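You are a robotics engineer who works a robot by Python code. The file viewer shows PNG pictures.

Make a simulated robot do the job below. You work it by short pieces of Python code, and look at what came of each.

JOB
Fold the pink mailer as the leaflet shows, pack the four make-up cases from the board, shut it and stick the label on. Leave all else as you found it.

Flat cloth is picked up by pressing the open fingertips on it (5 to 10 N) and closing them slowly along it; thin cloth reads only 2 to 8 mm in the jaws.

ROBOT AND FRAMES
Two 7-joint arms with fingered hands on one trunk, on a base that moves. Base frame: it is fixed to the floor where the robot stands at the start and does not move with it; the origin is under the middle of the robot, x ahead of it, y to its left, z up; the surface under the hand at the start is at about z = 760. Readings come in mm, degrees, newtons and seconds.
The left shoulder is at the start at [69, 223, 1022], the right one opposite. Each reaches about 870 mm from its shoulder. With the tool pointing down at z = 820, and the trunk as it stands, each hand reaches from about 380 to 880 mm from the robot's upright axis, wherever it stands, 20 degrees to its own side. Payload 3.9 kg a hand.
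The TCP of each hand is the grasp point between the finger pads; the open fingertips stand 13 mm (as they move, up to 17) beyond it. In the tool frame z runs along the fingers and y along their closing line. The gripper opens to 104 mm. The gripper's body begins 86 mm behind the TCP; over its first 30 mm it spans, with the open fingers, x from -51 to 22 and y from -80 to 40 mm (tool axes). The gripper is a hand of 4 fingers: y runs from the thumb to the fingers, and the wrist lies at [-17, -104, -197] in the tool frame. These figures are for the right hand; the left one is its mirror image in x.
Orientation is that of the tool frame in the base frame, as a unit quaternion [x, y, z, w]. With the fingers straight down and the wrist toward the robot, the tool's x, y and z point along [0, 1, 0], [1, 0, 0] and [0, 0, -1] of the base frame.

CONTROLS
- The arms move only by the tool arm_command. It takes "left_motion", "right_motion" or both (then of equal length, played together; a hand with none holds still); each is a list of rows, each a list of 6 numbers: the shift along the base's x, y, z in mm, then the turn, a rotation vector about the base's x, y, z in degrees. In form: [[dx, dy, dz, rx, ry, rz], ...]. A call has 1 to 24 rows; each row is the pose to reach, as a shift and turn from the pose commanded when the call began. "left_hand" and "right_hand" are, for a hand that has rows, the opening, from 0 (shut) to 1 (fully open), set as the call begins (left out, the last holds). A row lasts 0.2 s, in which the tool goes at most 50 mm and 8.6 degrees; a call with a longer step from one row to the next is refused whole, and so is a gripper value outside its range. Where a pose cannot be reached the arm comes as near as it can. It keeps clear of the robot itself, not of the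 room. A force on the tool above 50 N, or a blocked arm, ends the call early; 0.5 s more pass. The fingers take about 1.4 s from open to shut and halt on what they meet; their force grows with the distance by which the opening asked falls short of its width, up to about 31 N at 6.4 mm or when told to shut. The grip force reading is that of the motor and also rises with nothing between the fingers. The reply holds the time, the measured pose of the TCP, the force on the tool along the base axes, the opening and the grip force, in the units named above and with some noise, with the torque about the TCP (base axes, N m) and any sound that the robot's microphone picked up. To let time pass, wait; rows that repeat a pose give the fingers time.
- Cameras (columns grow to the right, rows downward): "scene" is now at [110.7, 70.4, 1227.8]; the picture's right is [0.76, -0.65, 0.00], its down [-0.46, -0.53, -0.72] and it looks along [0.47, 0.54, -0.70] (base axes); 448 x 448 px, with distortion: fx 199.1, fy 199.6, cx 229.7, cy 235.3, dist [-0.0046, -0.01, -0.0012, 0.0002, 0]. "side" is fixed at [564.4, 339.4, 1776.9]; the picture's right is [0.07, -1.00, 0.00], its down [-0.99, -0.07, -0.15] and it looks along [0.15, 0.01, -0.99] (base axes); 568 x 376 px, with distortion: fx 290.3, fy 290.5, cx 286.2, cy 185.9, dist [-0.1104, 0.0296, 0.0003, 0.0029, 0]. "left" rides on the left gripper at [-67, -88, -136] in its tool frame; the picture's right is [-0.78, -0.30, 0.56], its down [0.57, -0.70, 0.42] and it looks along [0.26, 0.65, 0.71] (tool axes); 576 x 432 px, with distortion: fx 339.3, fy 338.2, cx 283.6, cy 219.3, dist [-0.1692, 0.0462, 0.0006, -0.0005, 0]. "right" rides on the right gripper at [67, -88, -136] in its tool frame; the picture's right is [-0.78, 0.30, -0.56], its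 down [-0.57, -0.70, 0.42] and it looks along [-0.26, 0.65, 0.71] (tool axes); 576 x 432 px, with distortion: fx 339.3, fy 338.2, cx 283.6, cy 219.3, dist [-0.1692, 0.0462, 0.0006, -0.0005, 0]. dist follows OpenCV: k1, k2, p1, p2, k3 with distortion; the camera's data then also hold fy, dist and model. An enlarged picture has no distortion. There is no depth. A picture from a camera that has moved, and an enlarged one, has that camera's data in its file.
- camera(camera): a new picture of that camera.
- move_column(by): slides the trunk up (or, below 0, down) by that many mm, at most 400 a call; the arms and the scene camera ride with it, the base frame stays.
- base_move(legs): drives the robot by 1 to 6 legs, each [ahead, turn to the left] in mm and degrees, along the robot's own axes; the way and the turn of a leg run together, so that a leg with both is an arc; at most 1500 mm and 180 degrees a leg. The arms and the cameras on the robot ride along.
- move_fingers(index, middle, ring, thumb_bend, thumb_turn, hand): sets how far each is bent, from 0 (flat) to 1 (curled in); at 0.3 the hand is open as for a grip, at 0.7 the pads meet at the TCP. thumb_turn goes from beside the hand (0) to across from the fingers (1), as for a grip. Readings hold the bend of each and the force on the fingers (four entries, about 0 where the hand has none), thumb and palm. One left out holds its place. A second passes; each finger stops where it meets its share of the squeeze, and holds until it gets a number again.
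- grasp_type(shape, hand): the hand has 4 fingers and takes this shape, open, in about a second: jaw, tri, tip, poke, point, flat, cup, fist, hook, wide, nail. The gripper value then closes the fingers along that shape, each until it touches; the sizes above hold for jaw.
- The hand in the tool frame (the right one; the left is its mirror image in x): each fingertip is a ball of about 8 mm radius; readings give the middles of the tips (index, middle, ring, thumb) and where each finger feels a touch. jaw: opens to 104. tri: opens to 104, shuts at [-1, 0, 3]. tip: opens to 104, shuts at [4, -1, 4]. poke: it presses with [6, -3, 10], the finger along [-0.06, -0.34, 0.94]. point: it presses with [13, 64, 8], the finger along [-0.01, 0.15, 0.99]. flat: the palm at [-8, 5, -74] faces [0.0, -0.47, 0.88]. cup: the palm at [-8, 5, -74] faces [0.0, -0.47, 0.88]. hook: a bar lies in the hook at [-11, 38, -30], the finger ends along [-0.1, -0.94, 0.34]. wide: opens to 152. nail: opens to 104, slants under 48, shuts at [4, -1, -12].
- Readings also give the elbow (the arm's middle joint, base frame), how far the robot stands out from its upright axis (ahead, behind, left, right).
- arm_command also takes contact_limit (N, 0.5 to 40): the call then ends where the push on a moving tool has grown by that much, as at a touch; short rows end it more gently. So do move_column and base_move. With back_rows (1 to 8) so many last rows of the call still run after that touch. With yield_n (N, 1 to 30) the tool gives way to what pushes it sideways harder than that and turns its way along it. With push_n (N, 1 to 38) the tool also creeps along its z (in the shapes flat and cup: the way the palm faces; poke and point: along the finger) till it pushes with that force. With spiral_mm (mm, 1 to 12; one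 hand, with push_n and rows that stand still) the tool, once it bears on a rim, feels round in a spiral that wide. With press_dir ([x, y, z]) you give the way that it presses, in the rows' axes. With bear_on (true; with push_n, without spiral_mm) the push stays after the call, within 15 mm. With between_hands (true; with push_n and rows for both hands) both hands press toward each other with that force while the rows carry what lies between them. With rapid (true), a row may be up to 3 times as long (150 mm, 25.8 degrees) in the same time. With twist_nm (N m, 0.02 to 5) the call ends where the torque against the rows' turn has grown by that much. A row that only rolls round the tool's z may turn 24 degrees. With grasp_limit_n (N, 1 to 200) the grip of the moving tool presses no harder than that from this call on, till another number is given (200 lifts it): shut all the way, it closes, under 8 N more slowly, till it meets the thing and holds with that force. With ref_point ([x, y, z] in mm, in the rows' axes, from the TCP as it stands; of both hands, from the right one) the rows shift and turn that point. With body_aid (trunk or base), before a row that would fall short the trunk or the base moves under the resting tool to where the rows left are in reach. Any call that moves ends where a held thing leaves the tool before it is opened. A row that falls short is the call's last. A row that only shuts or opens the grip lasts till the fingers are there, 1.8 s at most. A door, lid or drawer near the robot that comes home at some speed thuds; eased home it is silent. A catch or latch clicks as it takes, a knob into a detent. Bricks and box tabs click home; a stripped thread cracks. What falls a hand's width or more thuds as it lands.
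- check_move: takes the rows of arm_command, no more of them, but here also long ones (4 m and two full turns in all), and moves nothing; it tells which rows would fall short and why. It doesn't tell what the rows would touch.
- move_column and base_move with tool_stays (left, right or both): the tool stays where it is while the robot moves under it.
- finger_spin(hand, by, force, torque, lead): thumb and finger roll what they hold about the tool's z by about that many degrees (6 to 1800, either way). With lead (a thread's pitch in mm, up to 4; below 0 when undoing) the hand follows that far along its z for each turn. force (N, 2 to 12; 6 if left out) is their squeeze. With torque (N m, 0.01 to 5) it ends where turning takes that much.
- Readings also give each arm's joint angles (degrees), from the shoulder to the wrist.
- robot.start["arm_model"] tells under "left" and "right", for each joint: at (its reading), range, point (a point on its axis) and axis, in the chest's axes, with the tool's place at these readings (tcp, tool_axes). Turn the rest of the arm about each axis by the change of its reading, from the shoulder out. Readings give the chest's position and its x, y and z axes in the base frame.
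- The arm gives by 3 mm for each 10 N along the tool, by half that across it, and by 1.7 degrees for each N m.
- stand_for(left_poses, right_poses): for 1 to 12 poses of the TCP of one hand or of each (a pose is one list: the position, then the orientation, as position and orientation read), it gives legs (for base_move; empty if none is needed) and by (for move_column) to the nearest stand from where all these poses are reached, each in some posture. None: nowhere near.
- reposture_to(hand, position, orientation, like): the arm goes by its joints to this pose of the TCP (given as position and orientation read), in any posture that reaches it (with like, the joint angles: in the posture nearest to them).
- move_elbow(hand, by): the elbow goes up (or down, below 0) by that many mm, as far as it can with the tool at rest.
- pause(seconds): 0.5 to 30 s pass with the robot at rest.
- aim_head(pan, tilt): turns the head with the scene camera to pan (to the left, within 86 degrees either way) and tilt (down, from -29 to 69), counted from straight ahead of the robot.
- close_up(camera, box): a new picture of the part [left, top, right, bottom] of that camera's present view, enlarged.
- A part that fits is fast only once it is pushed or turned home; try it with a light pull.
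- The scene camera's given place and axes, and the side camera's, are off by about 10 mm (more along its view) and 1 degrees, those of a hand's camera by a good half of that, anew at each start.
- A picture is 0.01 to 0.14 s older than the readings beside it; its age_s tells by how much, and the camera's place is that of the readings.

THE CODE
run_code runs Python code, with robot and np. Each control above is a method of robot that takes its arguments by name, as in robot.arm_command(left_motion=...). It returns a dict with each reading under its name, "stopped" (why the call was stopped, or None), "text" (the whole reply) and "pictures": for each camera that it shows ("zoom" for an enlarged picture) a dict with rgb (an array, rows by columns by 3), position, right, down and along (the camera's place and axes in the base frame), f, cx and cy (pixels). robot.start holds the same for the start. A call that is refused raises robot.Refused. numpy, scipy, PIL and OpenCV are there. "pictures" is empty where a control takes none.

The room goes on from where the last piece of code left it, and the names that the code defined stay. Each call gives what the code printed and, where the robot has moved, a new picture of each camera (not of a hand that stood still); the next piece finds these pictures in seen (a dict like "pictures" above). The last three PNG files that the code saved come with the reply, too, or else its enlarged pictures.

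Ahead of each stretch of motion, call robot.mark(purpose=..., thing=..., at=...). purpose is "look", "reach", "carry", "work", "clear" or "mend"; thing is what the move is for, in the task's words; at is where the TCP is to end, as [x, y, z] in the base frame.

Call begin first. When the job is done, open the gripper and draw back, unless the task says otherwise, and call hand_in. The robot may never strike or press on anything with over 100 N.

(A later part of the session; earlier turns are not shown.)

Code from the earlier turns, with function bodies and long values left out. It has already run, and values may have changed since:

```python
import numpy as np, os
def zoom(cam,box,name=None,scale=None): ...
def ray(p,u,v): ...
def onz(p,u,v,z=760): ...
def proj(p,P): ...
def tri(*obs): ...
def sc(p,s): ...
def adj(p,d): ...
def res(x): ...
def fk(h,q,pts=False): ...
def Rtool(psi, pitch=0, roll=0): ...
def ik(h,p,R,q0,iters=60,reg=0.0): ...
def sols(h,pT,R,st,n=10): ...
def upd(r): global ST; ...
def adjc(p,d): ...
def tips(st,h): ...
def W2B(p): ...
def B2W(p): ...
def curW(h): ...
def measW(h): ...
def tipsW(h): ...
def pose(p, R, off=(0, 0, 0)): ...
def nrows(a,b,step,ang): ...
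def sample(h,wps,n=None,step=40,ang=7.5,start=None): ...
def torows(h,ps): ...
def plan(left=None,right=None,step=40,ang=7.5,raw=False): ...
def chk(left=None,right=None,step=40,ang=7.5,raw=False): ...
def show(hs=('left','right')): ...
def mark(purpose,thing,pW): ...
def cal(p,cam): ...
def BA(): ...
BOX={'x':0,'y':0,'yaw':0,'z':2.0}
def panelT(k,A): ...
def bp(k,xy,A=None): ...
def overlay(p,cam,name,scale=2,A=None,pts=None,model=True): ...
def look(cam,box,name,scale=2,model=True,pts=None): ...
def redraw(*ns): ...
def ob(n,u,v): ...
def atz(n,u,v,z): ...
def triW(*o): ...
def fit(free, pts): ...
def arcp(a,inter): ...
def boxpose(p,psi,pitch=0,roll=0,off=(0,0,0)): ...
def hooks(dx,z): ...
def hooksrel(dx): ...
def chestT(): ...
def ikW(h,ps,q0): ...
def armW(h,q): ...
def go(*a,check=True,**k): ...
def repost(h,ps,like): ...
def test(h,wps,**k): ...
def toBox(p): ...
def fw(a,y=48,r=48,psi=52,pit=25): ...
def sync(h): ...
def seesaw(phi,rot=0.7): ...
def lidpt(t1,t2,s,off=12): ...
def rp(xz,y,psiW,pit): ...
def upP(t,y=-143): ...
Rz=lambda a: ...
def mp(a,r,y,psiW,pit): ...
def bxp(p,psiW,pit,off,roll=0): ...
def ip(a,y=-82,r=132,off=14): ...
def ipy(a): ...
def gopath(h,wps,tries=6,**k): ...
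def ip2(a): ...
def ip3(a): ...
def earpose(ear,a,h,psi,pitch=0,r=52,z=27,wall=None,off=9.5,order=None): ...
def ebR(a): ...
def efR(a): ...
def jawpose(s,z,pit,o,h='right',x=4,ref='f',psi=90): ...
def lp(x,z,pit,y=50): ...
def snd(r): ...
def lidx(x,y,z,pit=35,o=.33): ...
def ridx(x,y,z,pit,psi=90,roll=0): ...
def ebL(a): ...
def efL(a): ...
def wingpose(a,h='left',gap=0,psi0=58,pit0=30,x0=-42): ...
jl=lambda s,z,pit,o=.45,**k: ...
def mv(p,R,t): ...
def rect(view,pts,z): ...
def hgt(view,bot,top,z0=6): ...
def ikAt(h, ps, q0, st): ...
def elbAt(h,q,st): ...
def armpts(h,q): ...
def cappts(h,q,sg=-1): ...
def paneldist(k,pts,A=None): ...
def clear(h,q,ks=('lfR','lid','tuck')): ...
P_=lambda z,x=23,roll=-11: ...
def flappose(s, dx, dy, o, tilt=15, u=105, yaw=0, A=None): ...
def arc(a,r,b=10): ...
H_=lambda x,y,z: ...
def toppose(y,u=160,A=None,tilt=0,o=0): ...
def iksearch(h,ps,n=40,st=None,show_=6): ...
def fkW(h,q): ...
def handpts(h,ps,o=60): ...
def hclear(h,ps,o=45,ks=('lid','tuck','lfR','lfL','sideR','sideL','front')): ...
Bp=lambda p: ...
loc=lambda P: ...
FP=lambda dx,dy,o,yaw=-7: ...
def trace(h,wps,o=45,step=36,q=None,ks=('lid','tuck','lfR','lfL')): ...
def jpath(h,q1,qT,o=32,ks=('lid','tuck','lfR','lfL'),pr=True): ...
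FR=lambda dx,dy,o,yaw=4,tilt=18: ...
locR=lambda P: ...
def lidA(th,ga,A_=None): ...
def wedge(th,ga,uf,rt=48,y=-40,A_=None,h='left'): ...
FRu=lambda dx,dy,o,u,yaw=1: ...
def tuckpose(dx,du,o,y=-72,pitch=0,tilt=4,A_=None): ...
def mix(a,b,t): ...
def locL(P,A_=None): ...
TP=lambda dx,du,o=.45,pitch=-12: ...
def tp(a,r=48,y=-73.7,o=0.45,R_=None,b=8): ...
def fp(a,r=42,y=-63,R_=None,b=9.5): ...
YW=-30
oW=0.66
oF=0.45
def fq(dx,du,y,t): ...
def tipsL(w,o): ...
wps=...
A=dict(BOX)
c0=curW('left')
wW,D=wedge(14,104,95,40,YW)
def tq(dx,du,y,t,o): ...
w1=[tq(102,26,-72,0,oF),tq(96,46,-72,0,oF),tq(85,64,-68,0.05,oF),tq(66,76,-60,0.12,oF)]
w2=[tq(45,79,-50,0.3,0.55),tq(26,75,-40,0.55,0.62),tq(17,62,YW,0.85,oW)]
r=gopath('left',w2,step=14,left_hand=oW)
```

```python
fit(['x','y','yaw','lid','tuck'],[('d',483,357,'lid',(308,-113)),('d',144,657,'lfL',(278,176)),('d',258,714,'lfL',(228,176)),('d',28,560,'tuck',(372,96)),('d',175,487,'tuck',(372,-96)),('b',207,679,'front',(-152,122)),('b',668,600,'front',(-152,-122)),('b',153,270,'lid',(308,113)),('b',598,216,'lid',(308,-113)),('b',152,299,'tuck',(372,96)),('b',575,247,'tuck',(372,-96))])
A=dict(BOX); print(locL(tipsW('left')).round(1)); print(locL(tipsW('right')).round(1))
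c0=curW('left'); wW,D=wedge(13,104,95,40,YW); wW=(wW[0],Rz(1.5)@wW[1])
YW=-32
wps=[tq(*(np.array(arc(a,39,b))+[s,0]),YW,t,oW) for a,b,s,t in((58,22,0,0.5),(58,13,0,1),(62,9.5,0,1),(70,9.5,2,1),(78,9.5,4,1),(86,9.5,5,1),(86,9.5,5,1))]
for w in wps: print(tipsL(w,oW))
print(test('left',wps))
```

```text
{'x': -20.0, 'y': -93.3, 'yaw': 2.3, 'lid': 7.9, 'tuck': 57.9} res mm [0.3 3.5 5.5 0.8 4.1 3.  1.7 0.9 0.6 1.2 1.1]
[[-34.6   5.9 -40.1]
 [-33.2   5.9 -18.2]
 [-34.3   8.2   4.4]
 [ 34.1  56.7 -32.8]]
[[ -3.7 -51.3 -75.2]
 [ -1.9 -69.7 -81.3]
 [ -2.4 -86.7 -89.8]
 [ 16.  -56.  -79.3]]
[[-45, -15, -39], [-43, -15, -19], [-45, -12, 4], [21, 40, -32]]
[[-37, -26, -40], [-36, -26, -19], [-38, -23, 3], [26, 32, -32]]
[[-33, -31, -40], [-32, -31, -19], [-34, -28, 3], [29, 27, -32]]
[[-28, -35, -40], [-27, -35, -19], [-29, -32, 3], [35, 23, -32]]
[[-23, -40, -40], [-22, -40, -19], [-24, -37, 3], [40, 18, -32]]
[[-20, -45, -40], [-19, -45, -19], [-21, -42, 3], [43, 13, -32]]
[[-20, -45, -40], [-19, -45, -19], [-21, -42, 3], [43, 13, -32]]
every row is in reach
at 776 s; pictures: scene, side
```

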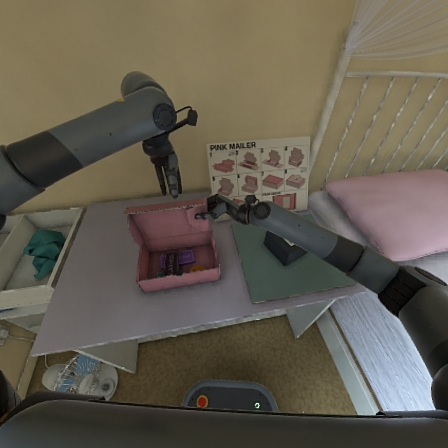

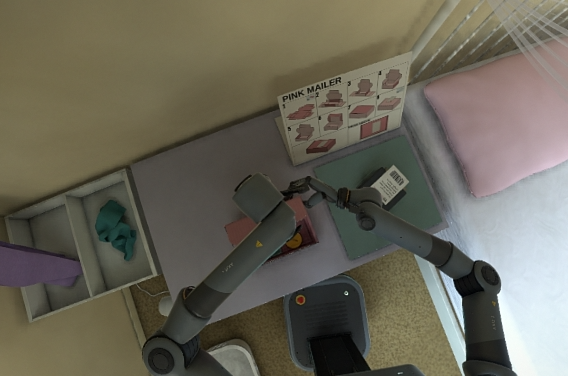

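```python
wps=[tq(*(np.array(arc(a,39,b))+[s,0]),YW,t,oW) for a,b,s,t in((58,22,3,0.5),(58,13,3,1),(62,9.5,3,1),(70,9.5,5,1),(78,9.5,7,1),(86,9.5,8,1),(86,9.5,8,1))]
mark('work','tuck of the pink mailer',wps[-1][0])
r=go(left=wps,raw=True,left_hand=oW)
print(r['stopped'],r.get('left_touch'), locL(tipsW('left')).round(1)); show(['right'])
BOX['tuck']=84
look('scene',[100,160,260,320],'b',2); look('left',None,'c',2); look('right',None,'d',2)
```

```text
>> ['left_touch: [-, -, -, [-0.1, -38.0, 9.5]]', 'right_touch: [[6.5, 1.9, 4.7], [-12.5, 4.1, 3.0], [-30.7, 5.1, -0.2], [1.2, -5.5, 2.4]]']
left W [  36.7 -121.7  215.3] cmd [  37.4 -122.1  213.3] F [ 1.8 -0.8  2.2] w 70.0 ff [0.0, 0.1, 0.0, 0.0, 2.3, 0.0] q [ 70.  60. -58.  97.  88. -96.  67.] elb [-165.7  158.4  396.6]
   tipsW [[69.6, -130.3, 187.4], [67.6, -108.4, 187.5], [68.2, -85.9, 189.9], [0.6, -124.7, 238.0]] bend [0.43, 0.44, 0.43, 0.43, 0.99]
None [None, None, None, [-0.1, -38.0, 9.5]] [[-16.4 -43.2 -40.6]
 [-15.4 -42.9 -18.6]
 [-17.1 -40.7   3.9]
 [ 46.7  14.3 -32.2]]
right W [  48.7 -171.9  170.5] cmd [  50.4 -172.4  173. ] F [-3.9  0.4  0. ] w 7.0 ff [1.6, 2.9, 2.3, 0.1, 9.8, 0.1] q [ 48.  35. -54.  91. 106. -21.  32.] elb [-325.9 -564.   251.4]
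   tipsW [[56.9, -165.9, 177.7], [58.4, -171.6, 159.3], [61.0, -180.0, 142.4], [37.6, -169.7, 169.7]] bend [0.7, 0.7, 0.68, 0.68, 1.0]
at 778 s; pictures: scene, left, side, b.png, c.png, d.png
```

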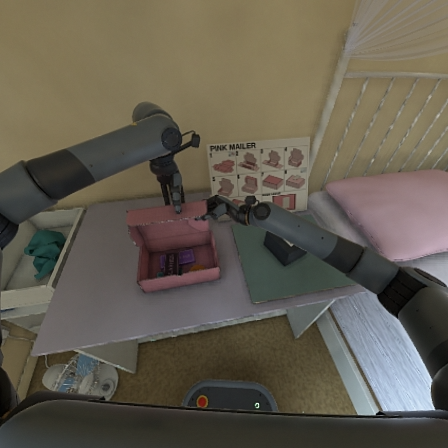

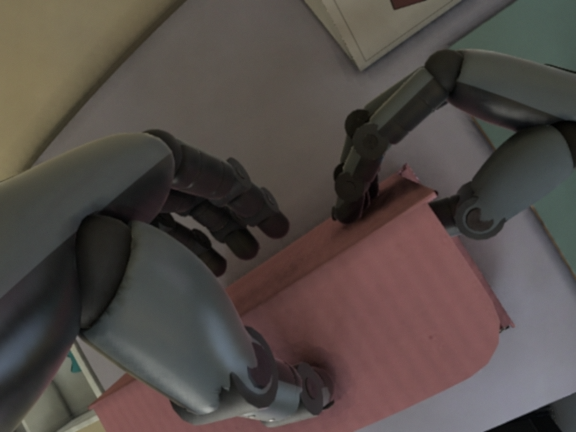

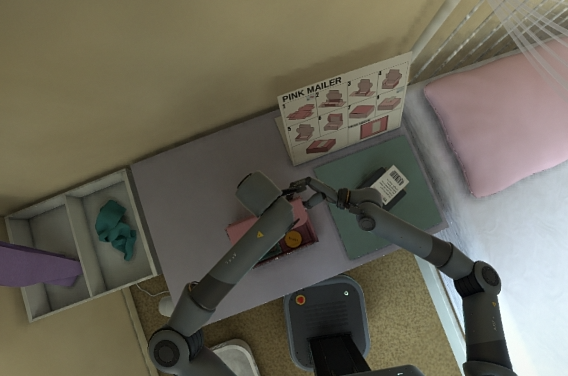

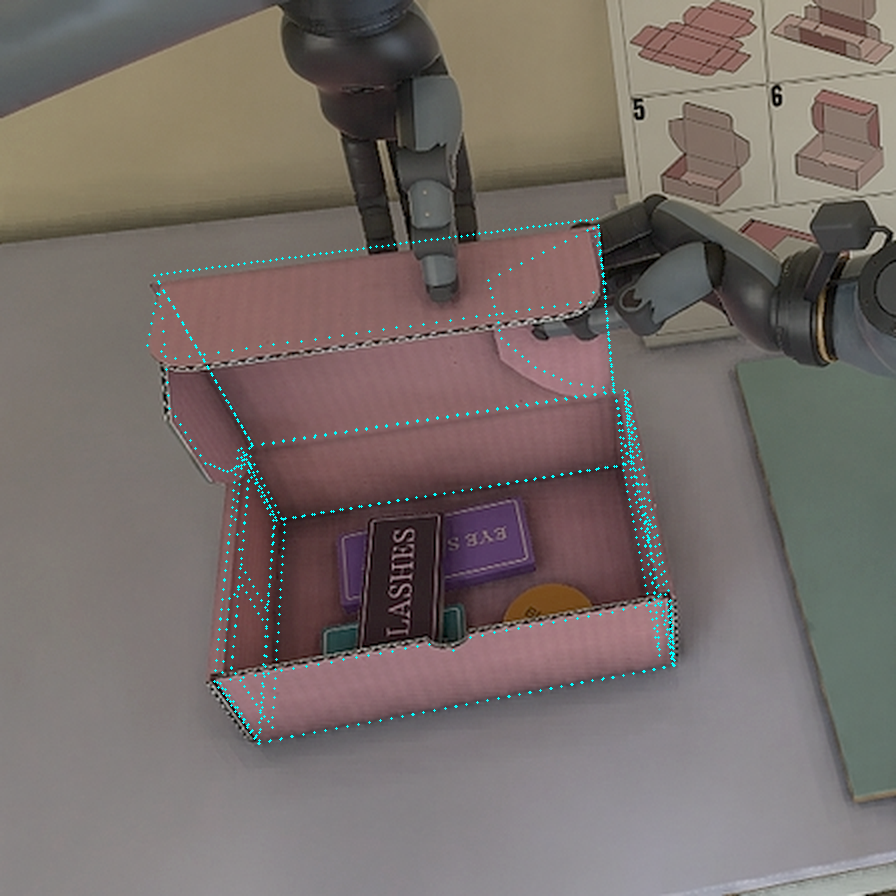

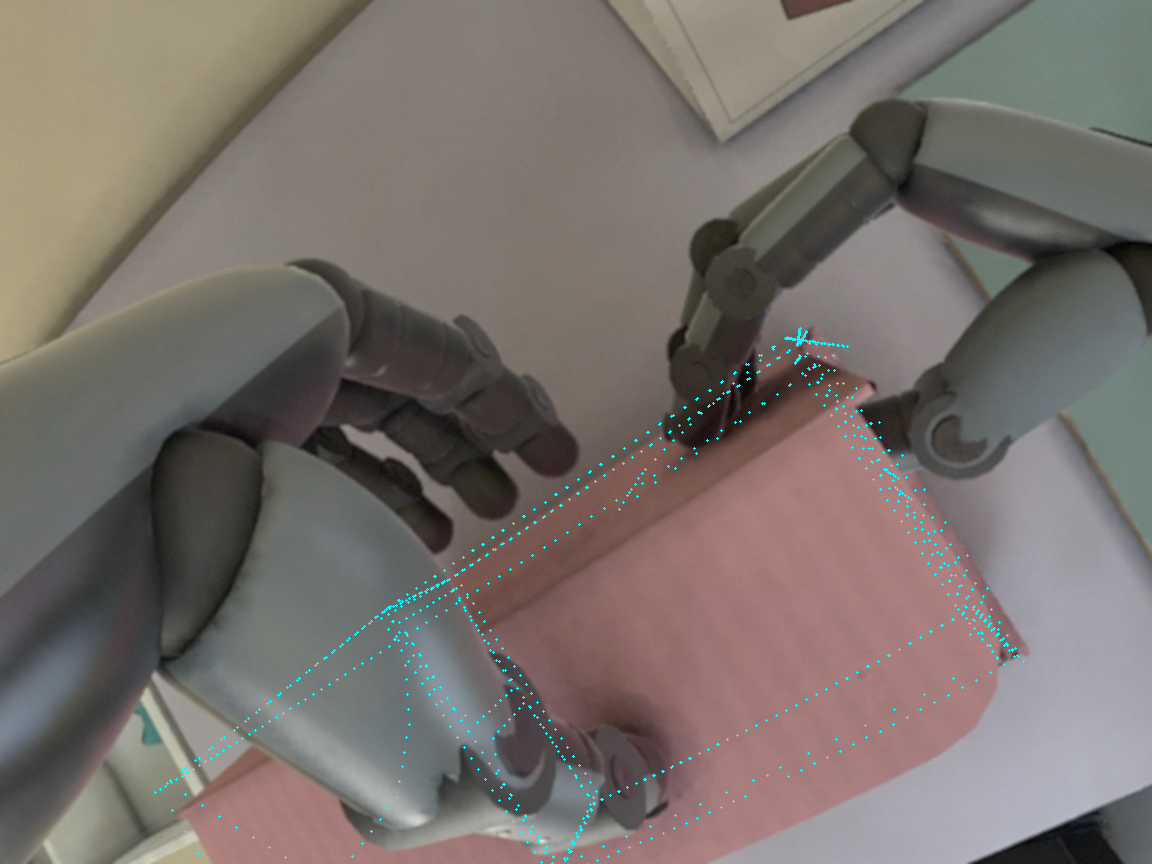

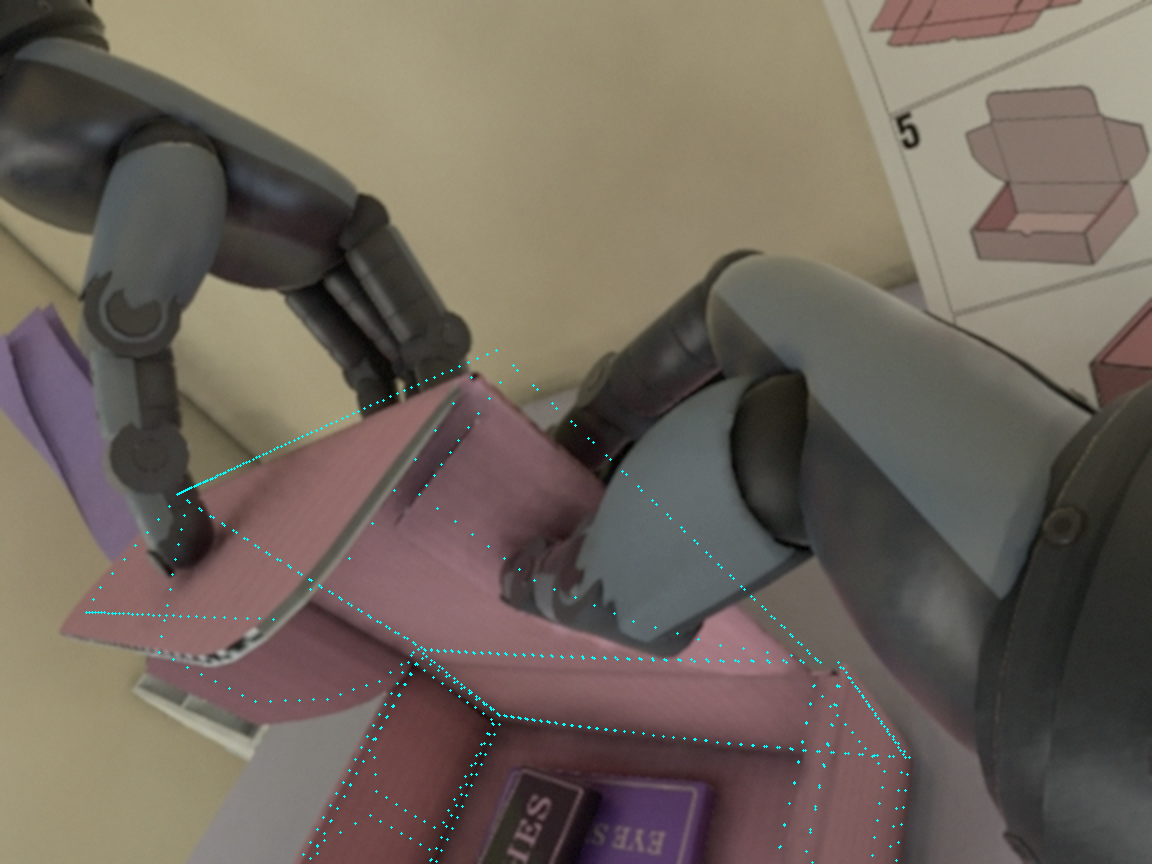

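```python
fit(['x','y','yaw','lid','tuck'],[('d',473,375,'lid',(308,-113)),('d',146,672,'lfL',(278,176)),('d',257,724,'lfL',(228,176)),('d',62,632,'tuck',(372,96)),('d',228,662,'tuck',(372,-96)),('b',211,680,'front',(-152,122)),('b',671,597,'front',(-152,-122)),('b',152,284,'lid',(308,113)),('b',596,224,'lid',(308,-113)),('b',163,368,'tuck',(372,96)),('b',582,314,'tuck',(372,-96)),('c',874,385,'lid',(308,-113)),('c',180,812,'lid',(308,113))])
A=dict(BOX); T=locL(tipsW('left')); print(T.round(1)); print(locL(tipsW('right')).round(1))
print('r,a',np.hypot(*T[3,:2]), np.degrees(np.arctan2(T[3,0],T[3,1])))
```

```text
{'x': -20.9, 'y': -92.7, 'yaw': 2.7, 'lid': 11.1, 'tuck': 77.9} res mm [1.8 3.8 4.1 1.2 1.4 2.6 1.7 2.8 3.2 2.9 1.7 1.2 2.8]
[[-23.2 -44.3 -41.9]
 [-22.3 -44.1 -19.9]
 [-24.2 -42.    2.6]
 [ 36.6  16.5 -33. ]]
[[ -7.5 -51.6 -76.8]
 [ -5.8 -70.  -82.5]
 [ -5.3 -87.  -91. ]
 [ 13.  -56.5 -79.7]]
r,a 40.155172667972465 65.70237844073722
at 778 s; pictures: none, as the robot has not moved
```

```python
sync('left'); c0=curW('left'); wW=c0
def lid_thumb(dx,du,y,o,R_):
    R,tt=panelT('lid',A); return pose(R@np.array([308+du,y,dx])+tt,R_,(0,-9-51*o,3))
o2=0.53
wps=[lid_thumb(*arc(a,39.5,8.0),-33,o,c0[1]) for a,o in((84,0.63),(91,0.58),(98,0.55),(104,o2),(104,o2),(104,o2))]
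for w in wps[-1:]: print(tipsL(w,o2))
mark('work','tuck of the pink mailer',wps[-1][0])
r=go(left=wps,raw=True,left_hand=o2)
print(r['stopped'],r.get('left_touch'), locL(tipsW('left')).round(1)); show(['right'])
BOX['tuck']=104
look('scene',[100,160,260,320],'b',2); look('left',None,'c',2); look('right',None,'d',2)
```

```text
[[-10, -53, -42], [-9, -53, -21], [-12, -50, 1], [40, -1, -33]]
>> ['left_mean force: [-0.93, -0.68, 3.31]', 'left_touch: [-, -, -, [0.5, -32.3, 6.5]]', 'right_mean force: [-0.39, 0.47, 0.01]', 'right_touch: [[6.6, 3.5, 4.2], [-12.2, 4.7, 2.4], [-30.5, 5.9, -0.7], [0.7, -4.1, 3.2]]']
left W [  31.  -123.4  201.5] cmd [  30.7 -122.6  200.6] F [0.  0.  3.1] w 56.6 ff [0.0, 0.0, 0.0, 0.1, 3.4, 0.0] q [ 69.  60. -59.  99.  87. -95.  68.] elb [-166.2  160.7  393.6]
   tipsW [[58.2, -131.2, 177.2], [56.7, -110.8, 178.2], [56.8, -88.7, 180.6], [-3.0, -124.6, 221.3]] bend [0.49, 0.49, 0.49, 0.48, 1.0]
None [None, None, None, [0.5, -32.3, 6.5]] [[-10.3 -52.6 -42.2]
 [ -9.9 -51.5 -21.7]
 [-11.4 -49.3   0.4]
 [ 42.7   0.6 -32.7]]
right W [  49.9 -171.3  171.7] cmd [  50.4 -172.4  173. ] F [0.  1.3 0.5] w 6.3 ff [2.5, 3.9, 1.5, 0.0, 8.3, 0.0] q [ 48.  35. -54.  91. 106. -21.  32.] elb [-326.9 -561.7  253.3]
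   tipsW [[58.0, -164.1, 178.8], [59.9, -169.5, 159.6], [63.3, -179.4, 141.9], [38.7, -169.1, 170.8]] bend [0.7, 0.69, 0.67, 0.68, 1.0]
at 779 s; pictures: scene, left, side, b.png, c.png, d.png
```

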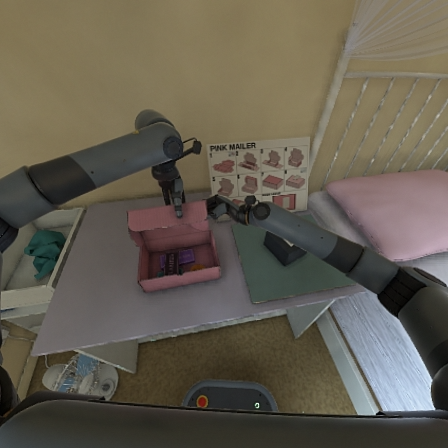

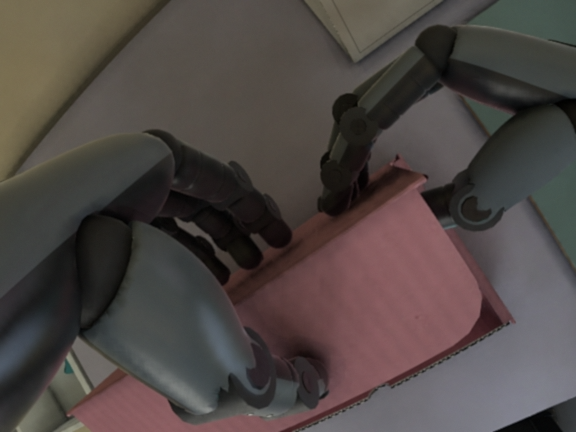

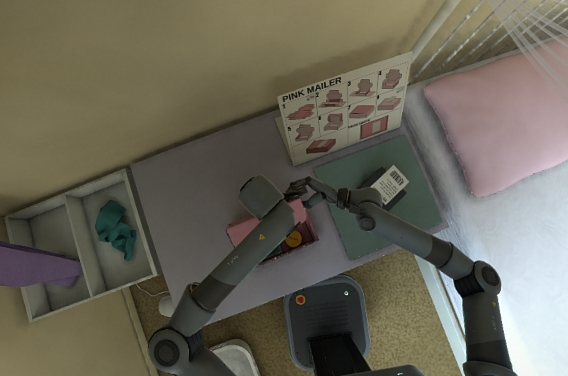

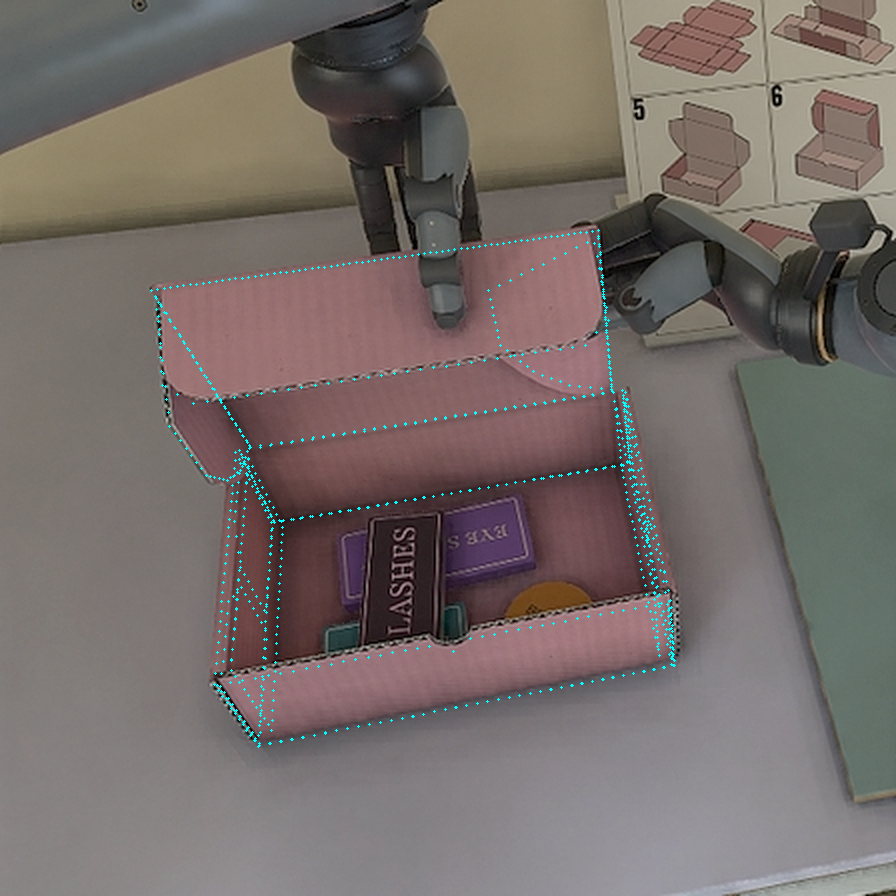

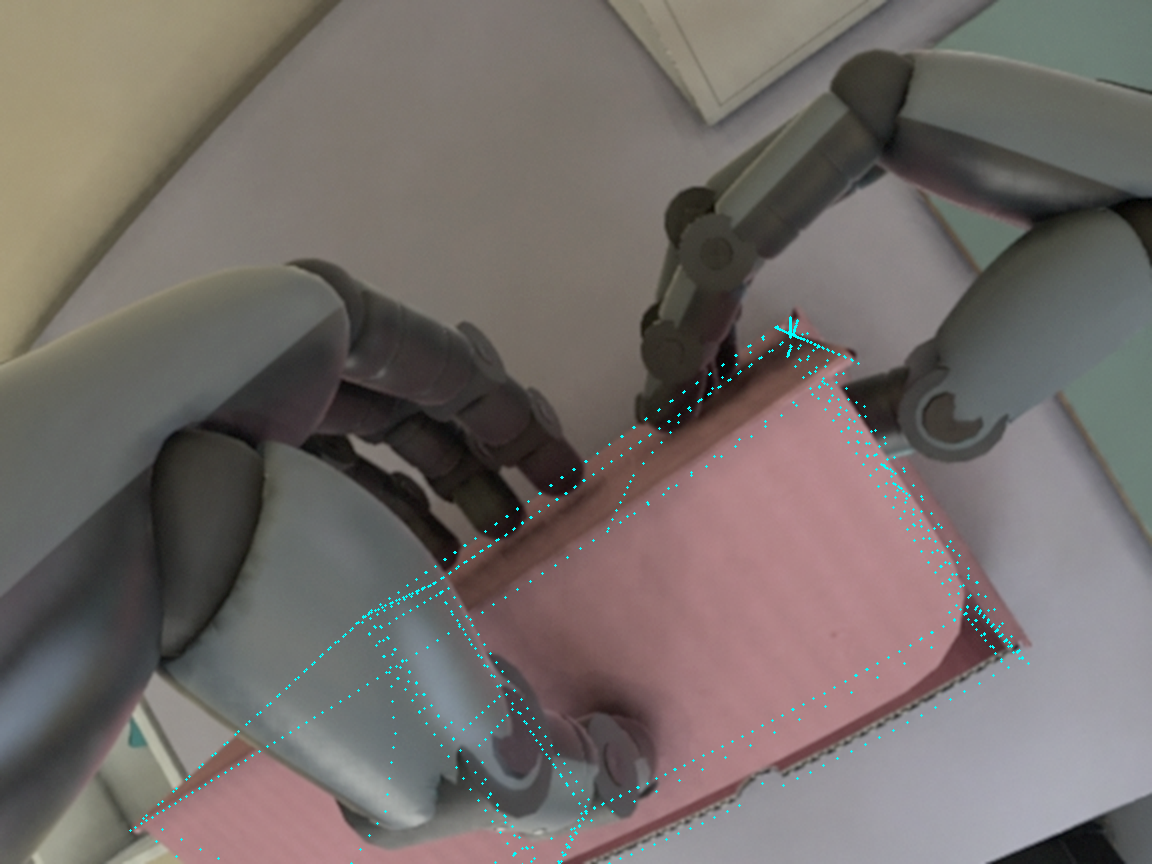

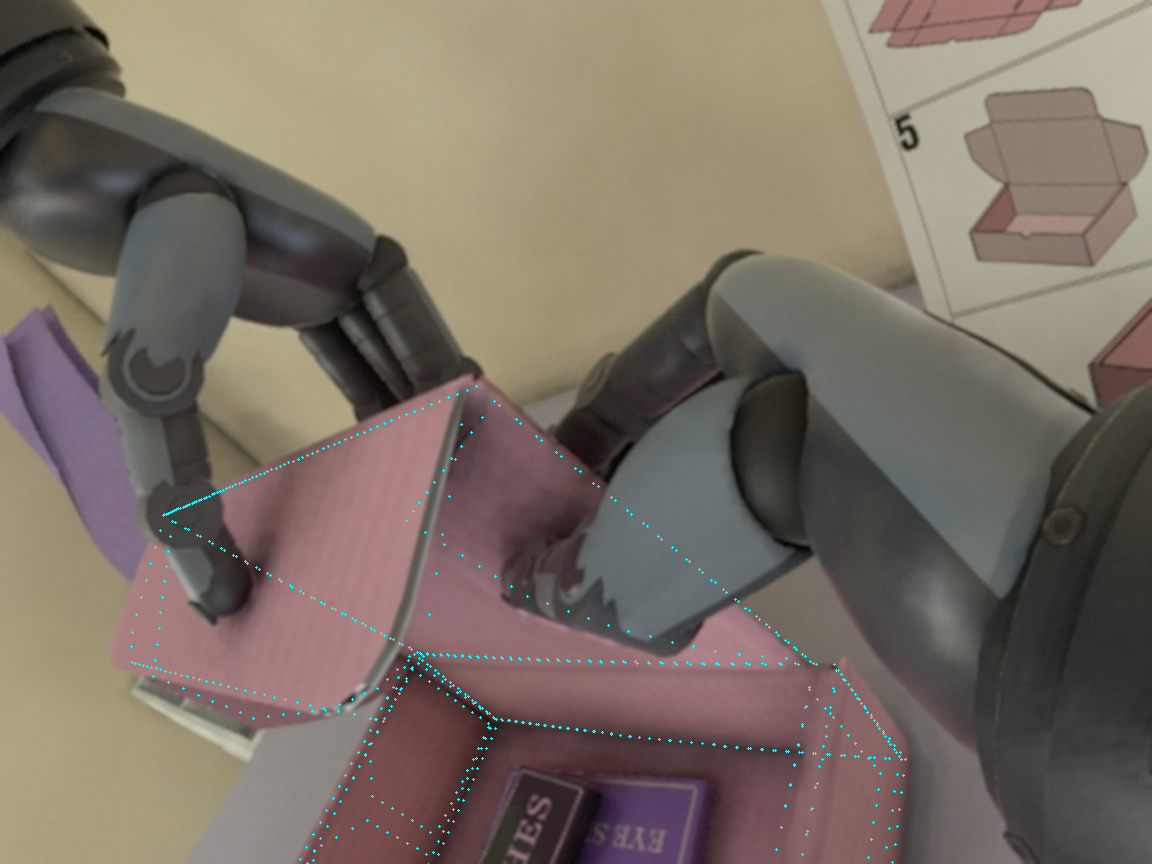

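```python
o2=0.45
c0=curW('left')
mark('work','lid and tuck of the pink mailer',c0[0])
r=go(left=[c0]*5,raw=True,left_hand=o2)
print(r['stopped'],r.get('left_touch'), locL(tipsW('left')).round(1)); show(['right'])
BOX['tuck']=104
look('scene',[100,160,260,320],'b',2); look('left',None,'c',2); look('right',None,'d',2)
```

```text
>> ['left_mean force: [-1.05, -0.24, 3.24]', 'left_touch: [[-9.7, 28.2, 9.3], -, -, [0.1, -30.6, 6.5]]', 'right_mean force: [0.87, 0.47, -0.13]', 'right_touch: [[7.2, 2.9, 4.3], [-11.7, 5.3, 4.6], -, [0.7, -3.7, 2.4]]']
left W [  30.9 -123.4  201.2] cmd [  30.7 -122.6  200.6] F [-0.9  0.9  2.3] w 52.6 ff [0.6, 0.1, 0.2, 0.1, 3.7, 0.1] q [ 69.  60. -59.  99.  86. -95.  68.] elb [-166.2  160.7  393.6]
   tipsW [[55.8, -132.0, 179.1], [54.9, -110.6, 177.9], [53.0, -90.0, 183.1], [-1.4, -125.9, 220.9]] bend [0.51, 0.5, 0.53, 0.49, 1.0]
None [[-9.7, 28.2, 9.3], None, None, [0.1, -30.6, 6.5]] [[ -8.2 -50.4 -42.8]
 [ -8.1 -51.5 -21.4]
 [ -8.  -46.3  -0.8]
 [ 41.3  -0.1 -34.1]]
right W [  50.1 -171.7  171.9] cmd [  50.4 -172.4  173. ] F [ 0.8 -0.8 -0.5] w 6.4 ff [0.6, 2.0, 0.0, 0.0, 1.5, 0.0] q [ 48.  35. -54.  91. 106. -21.  32.] elb [-328.3 -565.8  250.3]
   tipsW [[59.8, -164.1, 178.3], [61.1, -169.4, 160.8], [66.1, -177.8, 142.2], [37.7, -169.9, 170.7]] bend [0.69, 0.68, 0.65, 0.67, 1.0]
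at 781 s; pictures: scene, left, side, b.png, c.png, d.png
```

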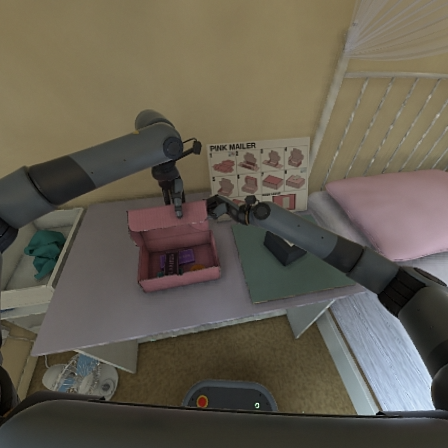

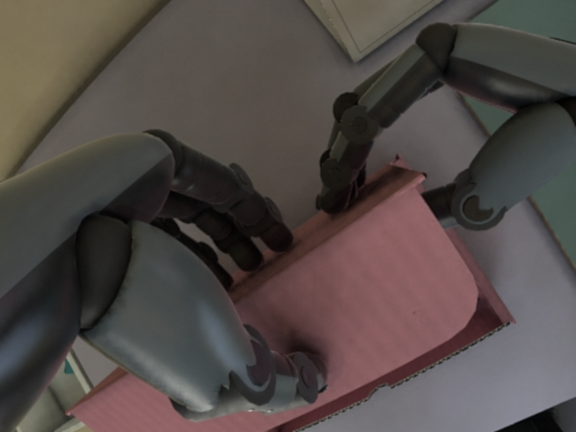

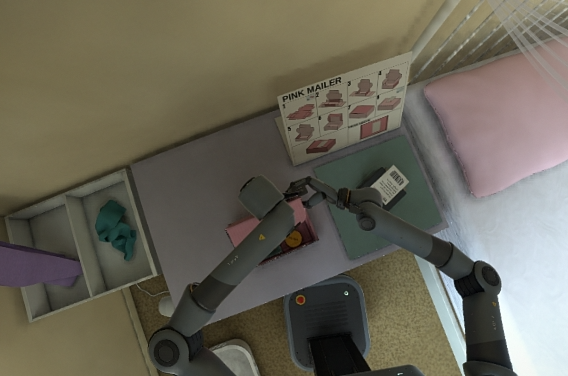

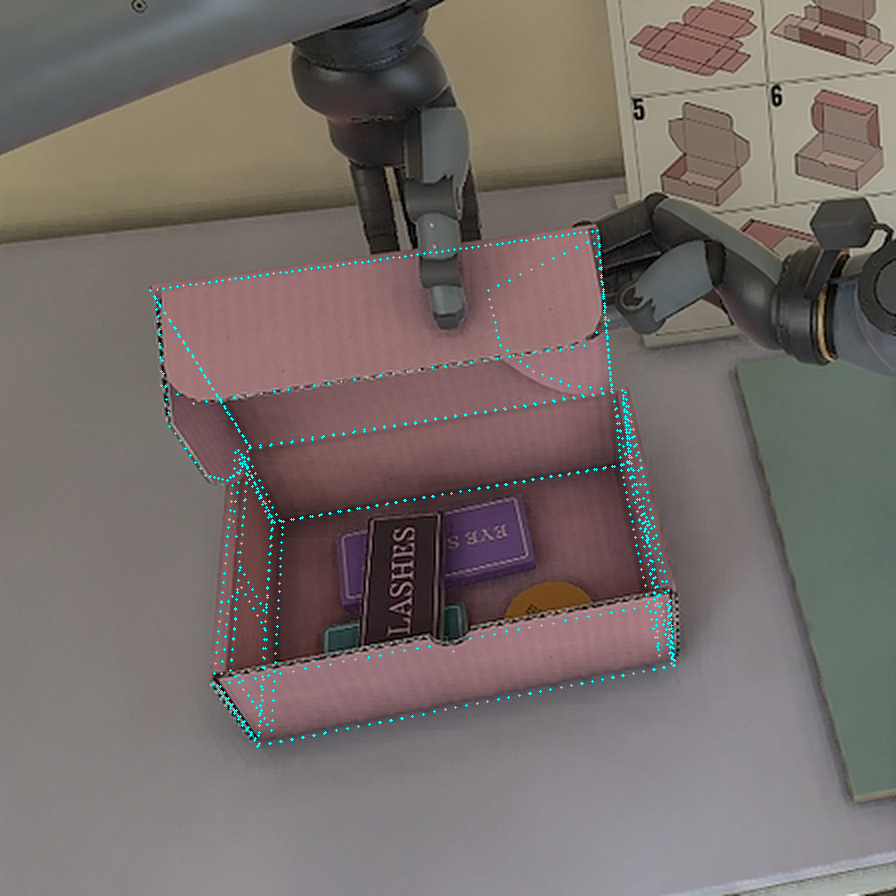

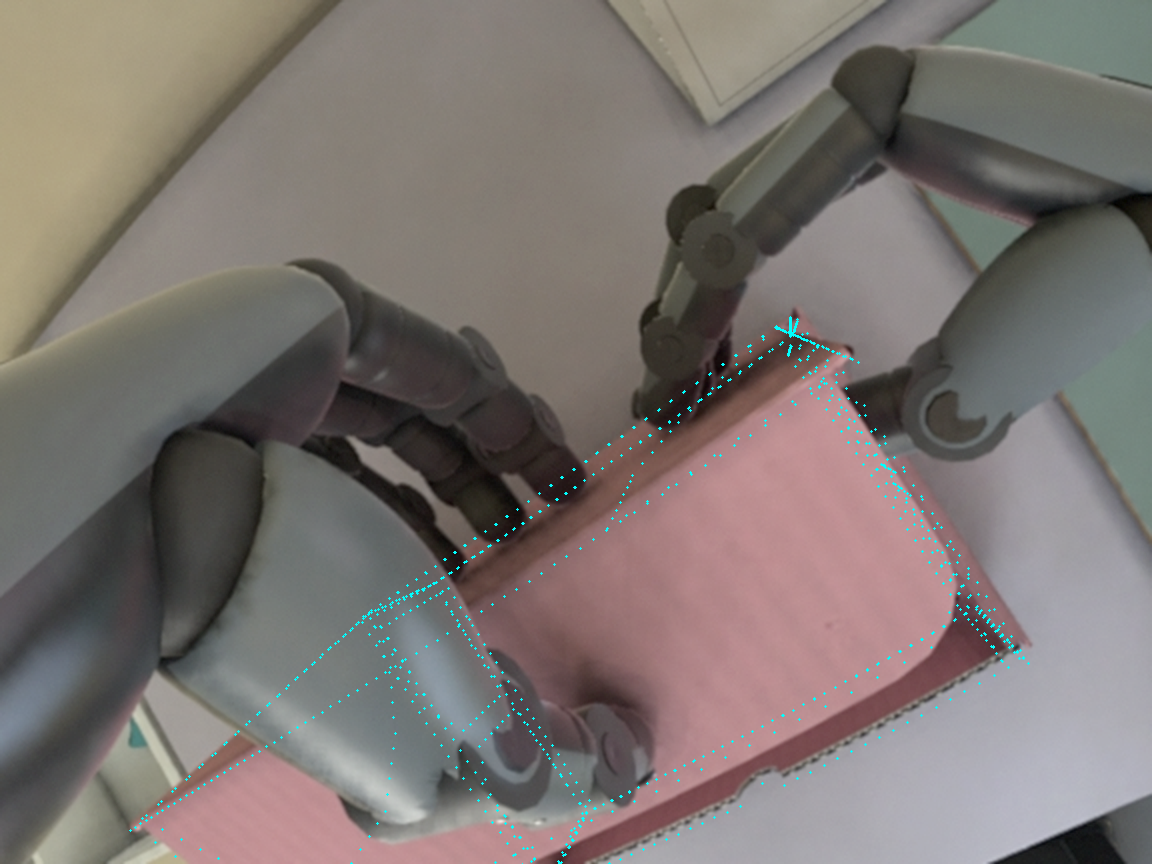

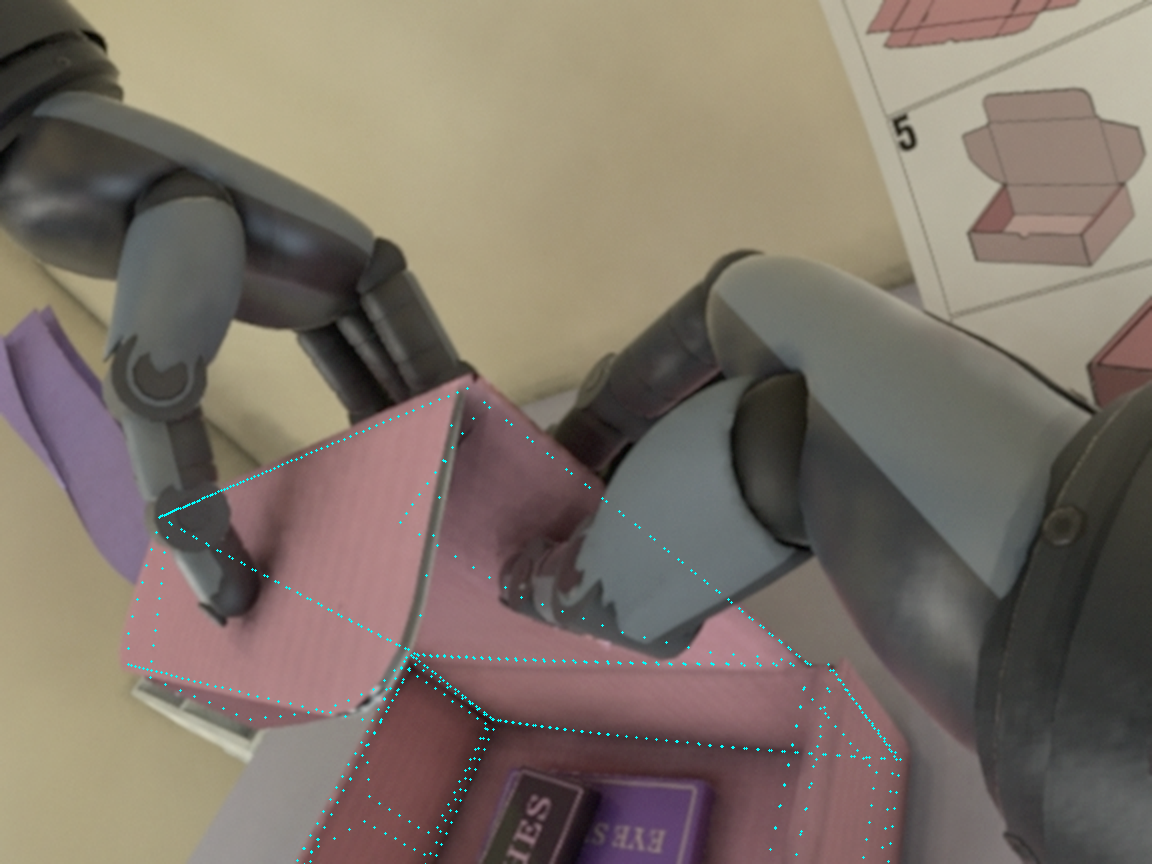

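```python
cR=curW('right'); ey=Rz(A['yaw'])@np.array([0,1,0.]); ex=Rz(A['yaw'])@np.array([1,0,0.])
wps=[cR,cR]+[(cR[0]-ey*d-ex*e,cR[1]) for d,e in((6,2),(18,5),(34,8),(52,9),(70,9),(84,9))]
mark('clear','right flap of the pink mailer',wps[-1][0])
r=go(right=wps,raw=True,right_hand=0.26)
if r['stopped']:
    r=gopath('right',wps[3:],step=16,right_hand=0.26)
print(r['stopped'],r.get('left_touch'), locL(tipsW('left')).round(1)); show(['left'])
BOX['lfR']=102
look('scene',[100,160,260,320],'b',2); look('left',None,'c',2); look('right',None,'d',2)
```

```text
>> ['left_touch: [[-10.5, 27.6, 9.0], [12.8, 29.4, 11.0], [33.3, 24.9, 5.6], [-0.2, -30.3, 6.9]]']
right W [  44.6 -256.8  171. ] cmd [  45.3 -256.7  173. ] F [-0.   0.4 -0.8] w 39.4 ff [0.1, 0.0, 0.0, 0.0, 0.0, 0.1] q [ 41.  40. -42.  91. 114. -33.  21.] elb [-361.1 -592.7  240. ]
   tipsW [[71.9, -246.8, 178.3], [71.3, -252.0, 159.9], [74.0, -262.1, 139.6], [15.5, -257.1, 169.8]] bend [0.55, 0.55, 0.55, 0.55, 1.0]
None [[-10.5, 27.6, 9.0], [12.8, 29.4, 11.0], [33.3, 24.9, 5.6], [-0.2, -30.3, 6.9]] [[ -8.2 -49.5 -42.9]
 [ -8.6 -51.2 -22.1]
 [ -7.1 -45.9  -0.3]
 [ 39.5  -1.5 -33.8]]
left W [  31.5 -123.2  201.2] cmd [  30.7 -122.6  200.6] F [0.3 0.4 2.3] w 50.3 ff [1.2, 0.8, 1.0, 0.1, 4.0, 0.0] q [ 69.  60. -59.  99.  86. -95.  68.] elb [-166.2  160.7  393.6]
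   tipsW [[55.7, -132.0, 180.0], [55.4, -111.2, 178.4], [52.0, -89.6, 183.3], [0.6, -125.5, 219.8]] bend [0.51, 0.51, 0.54, 0.49, 1.0]
at 785 s; pictures: scene, right, side, b.png, c.png, d.png
```

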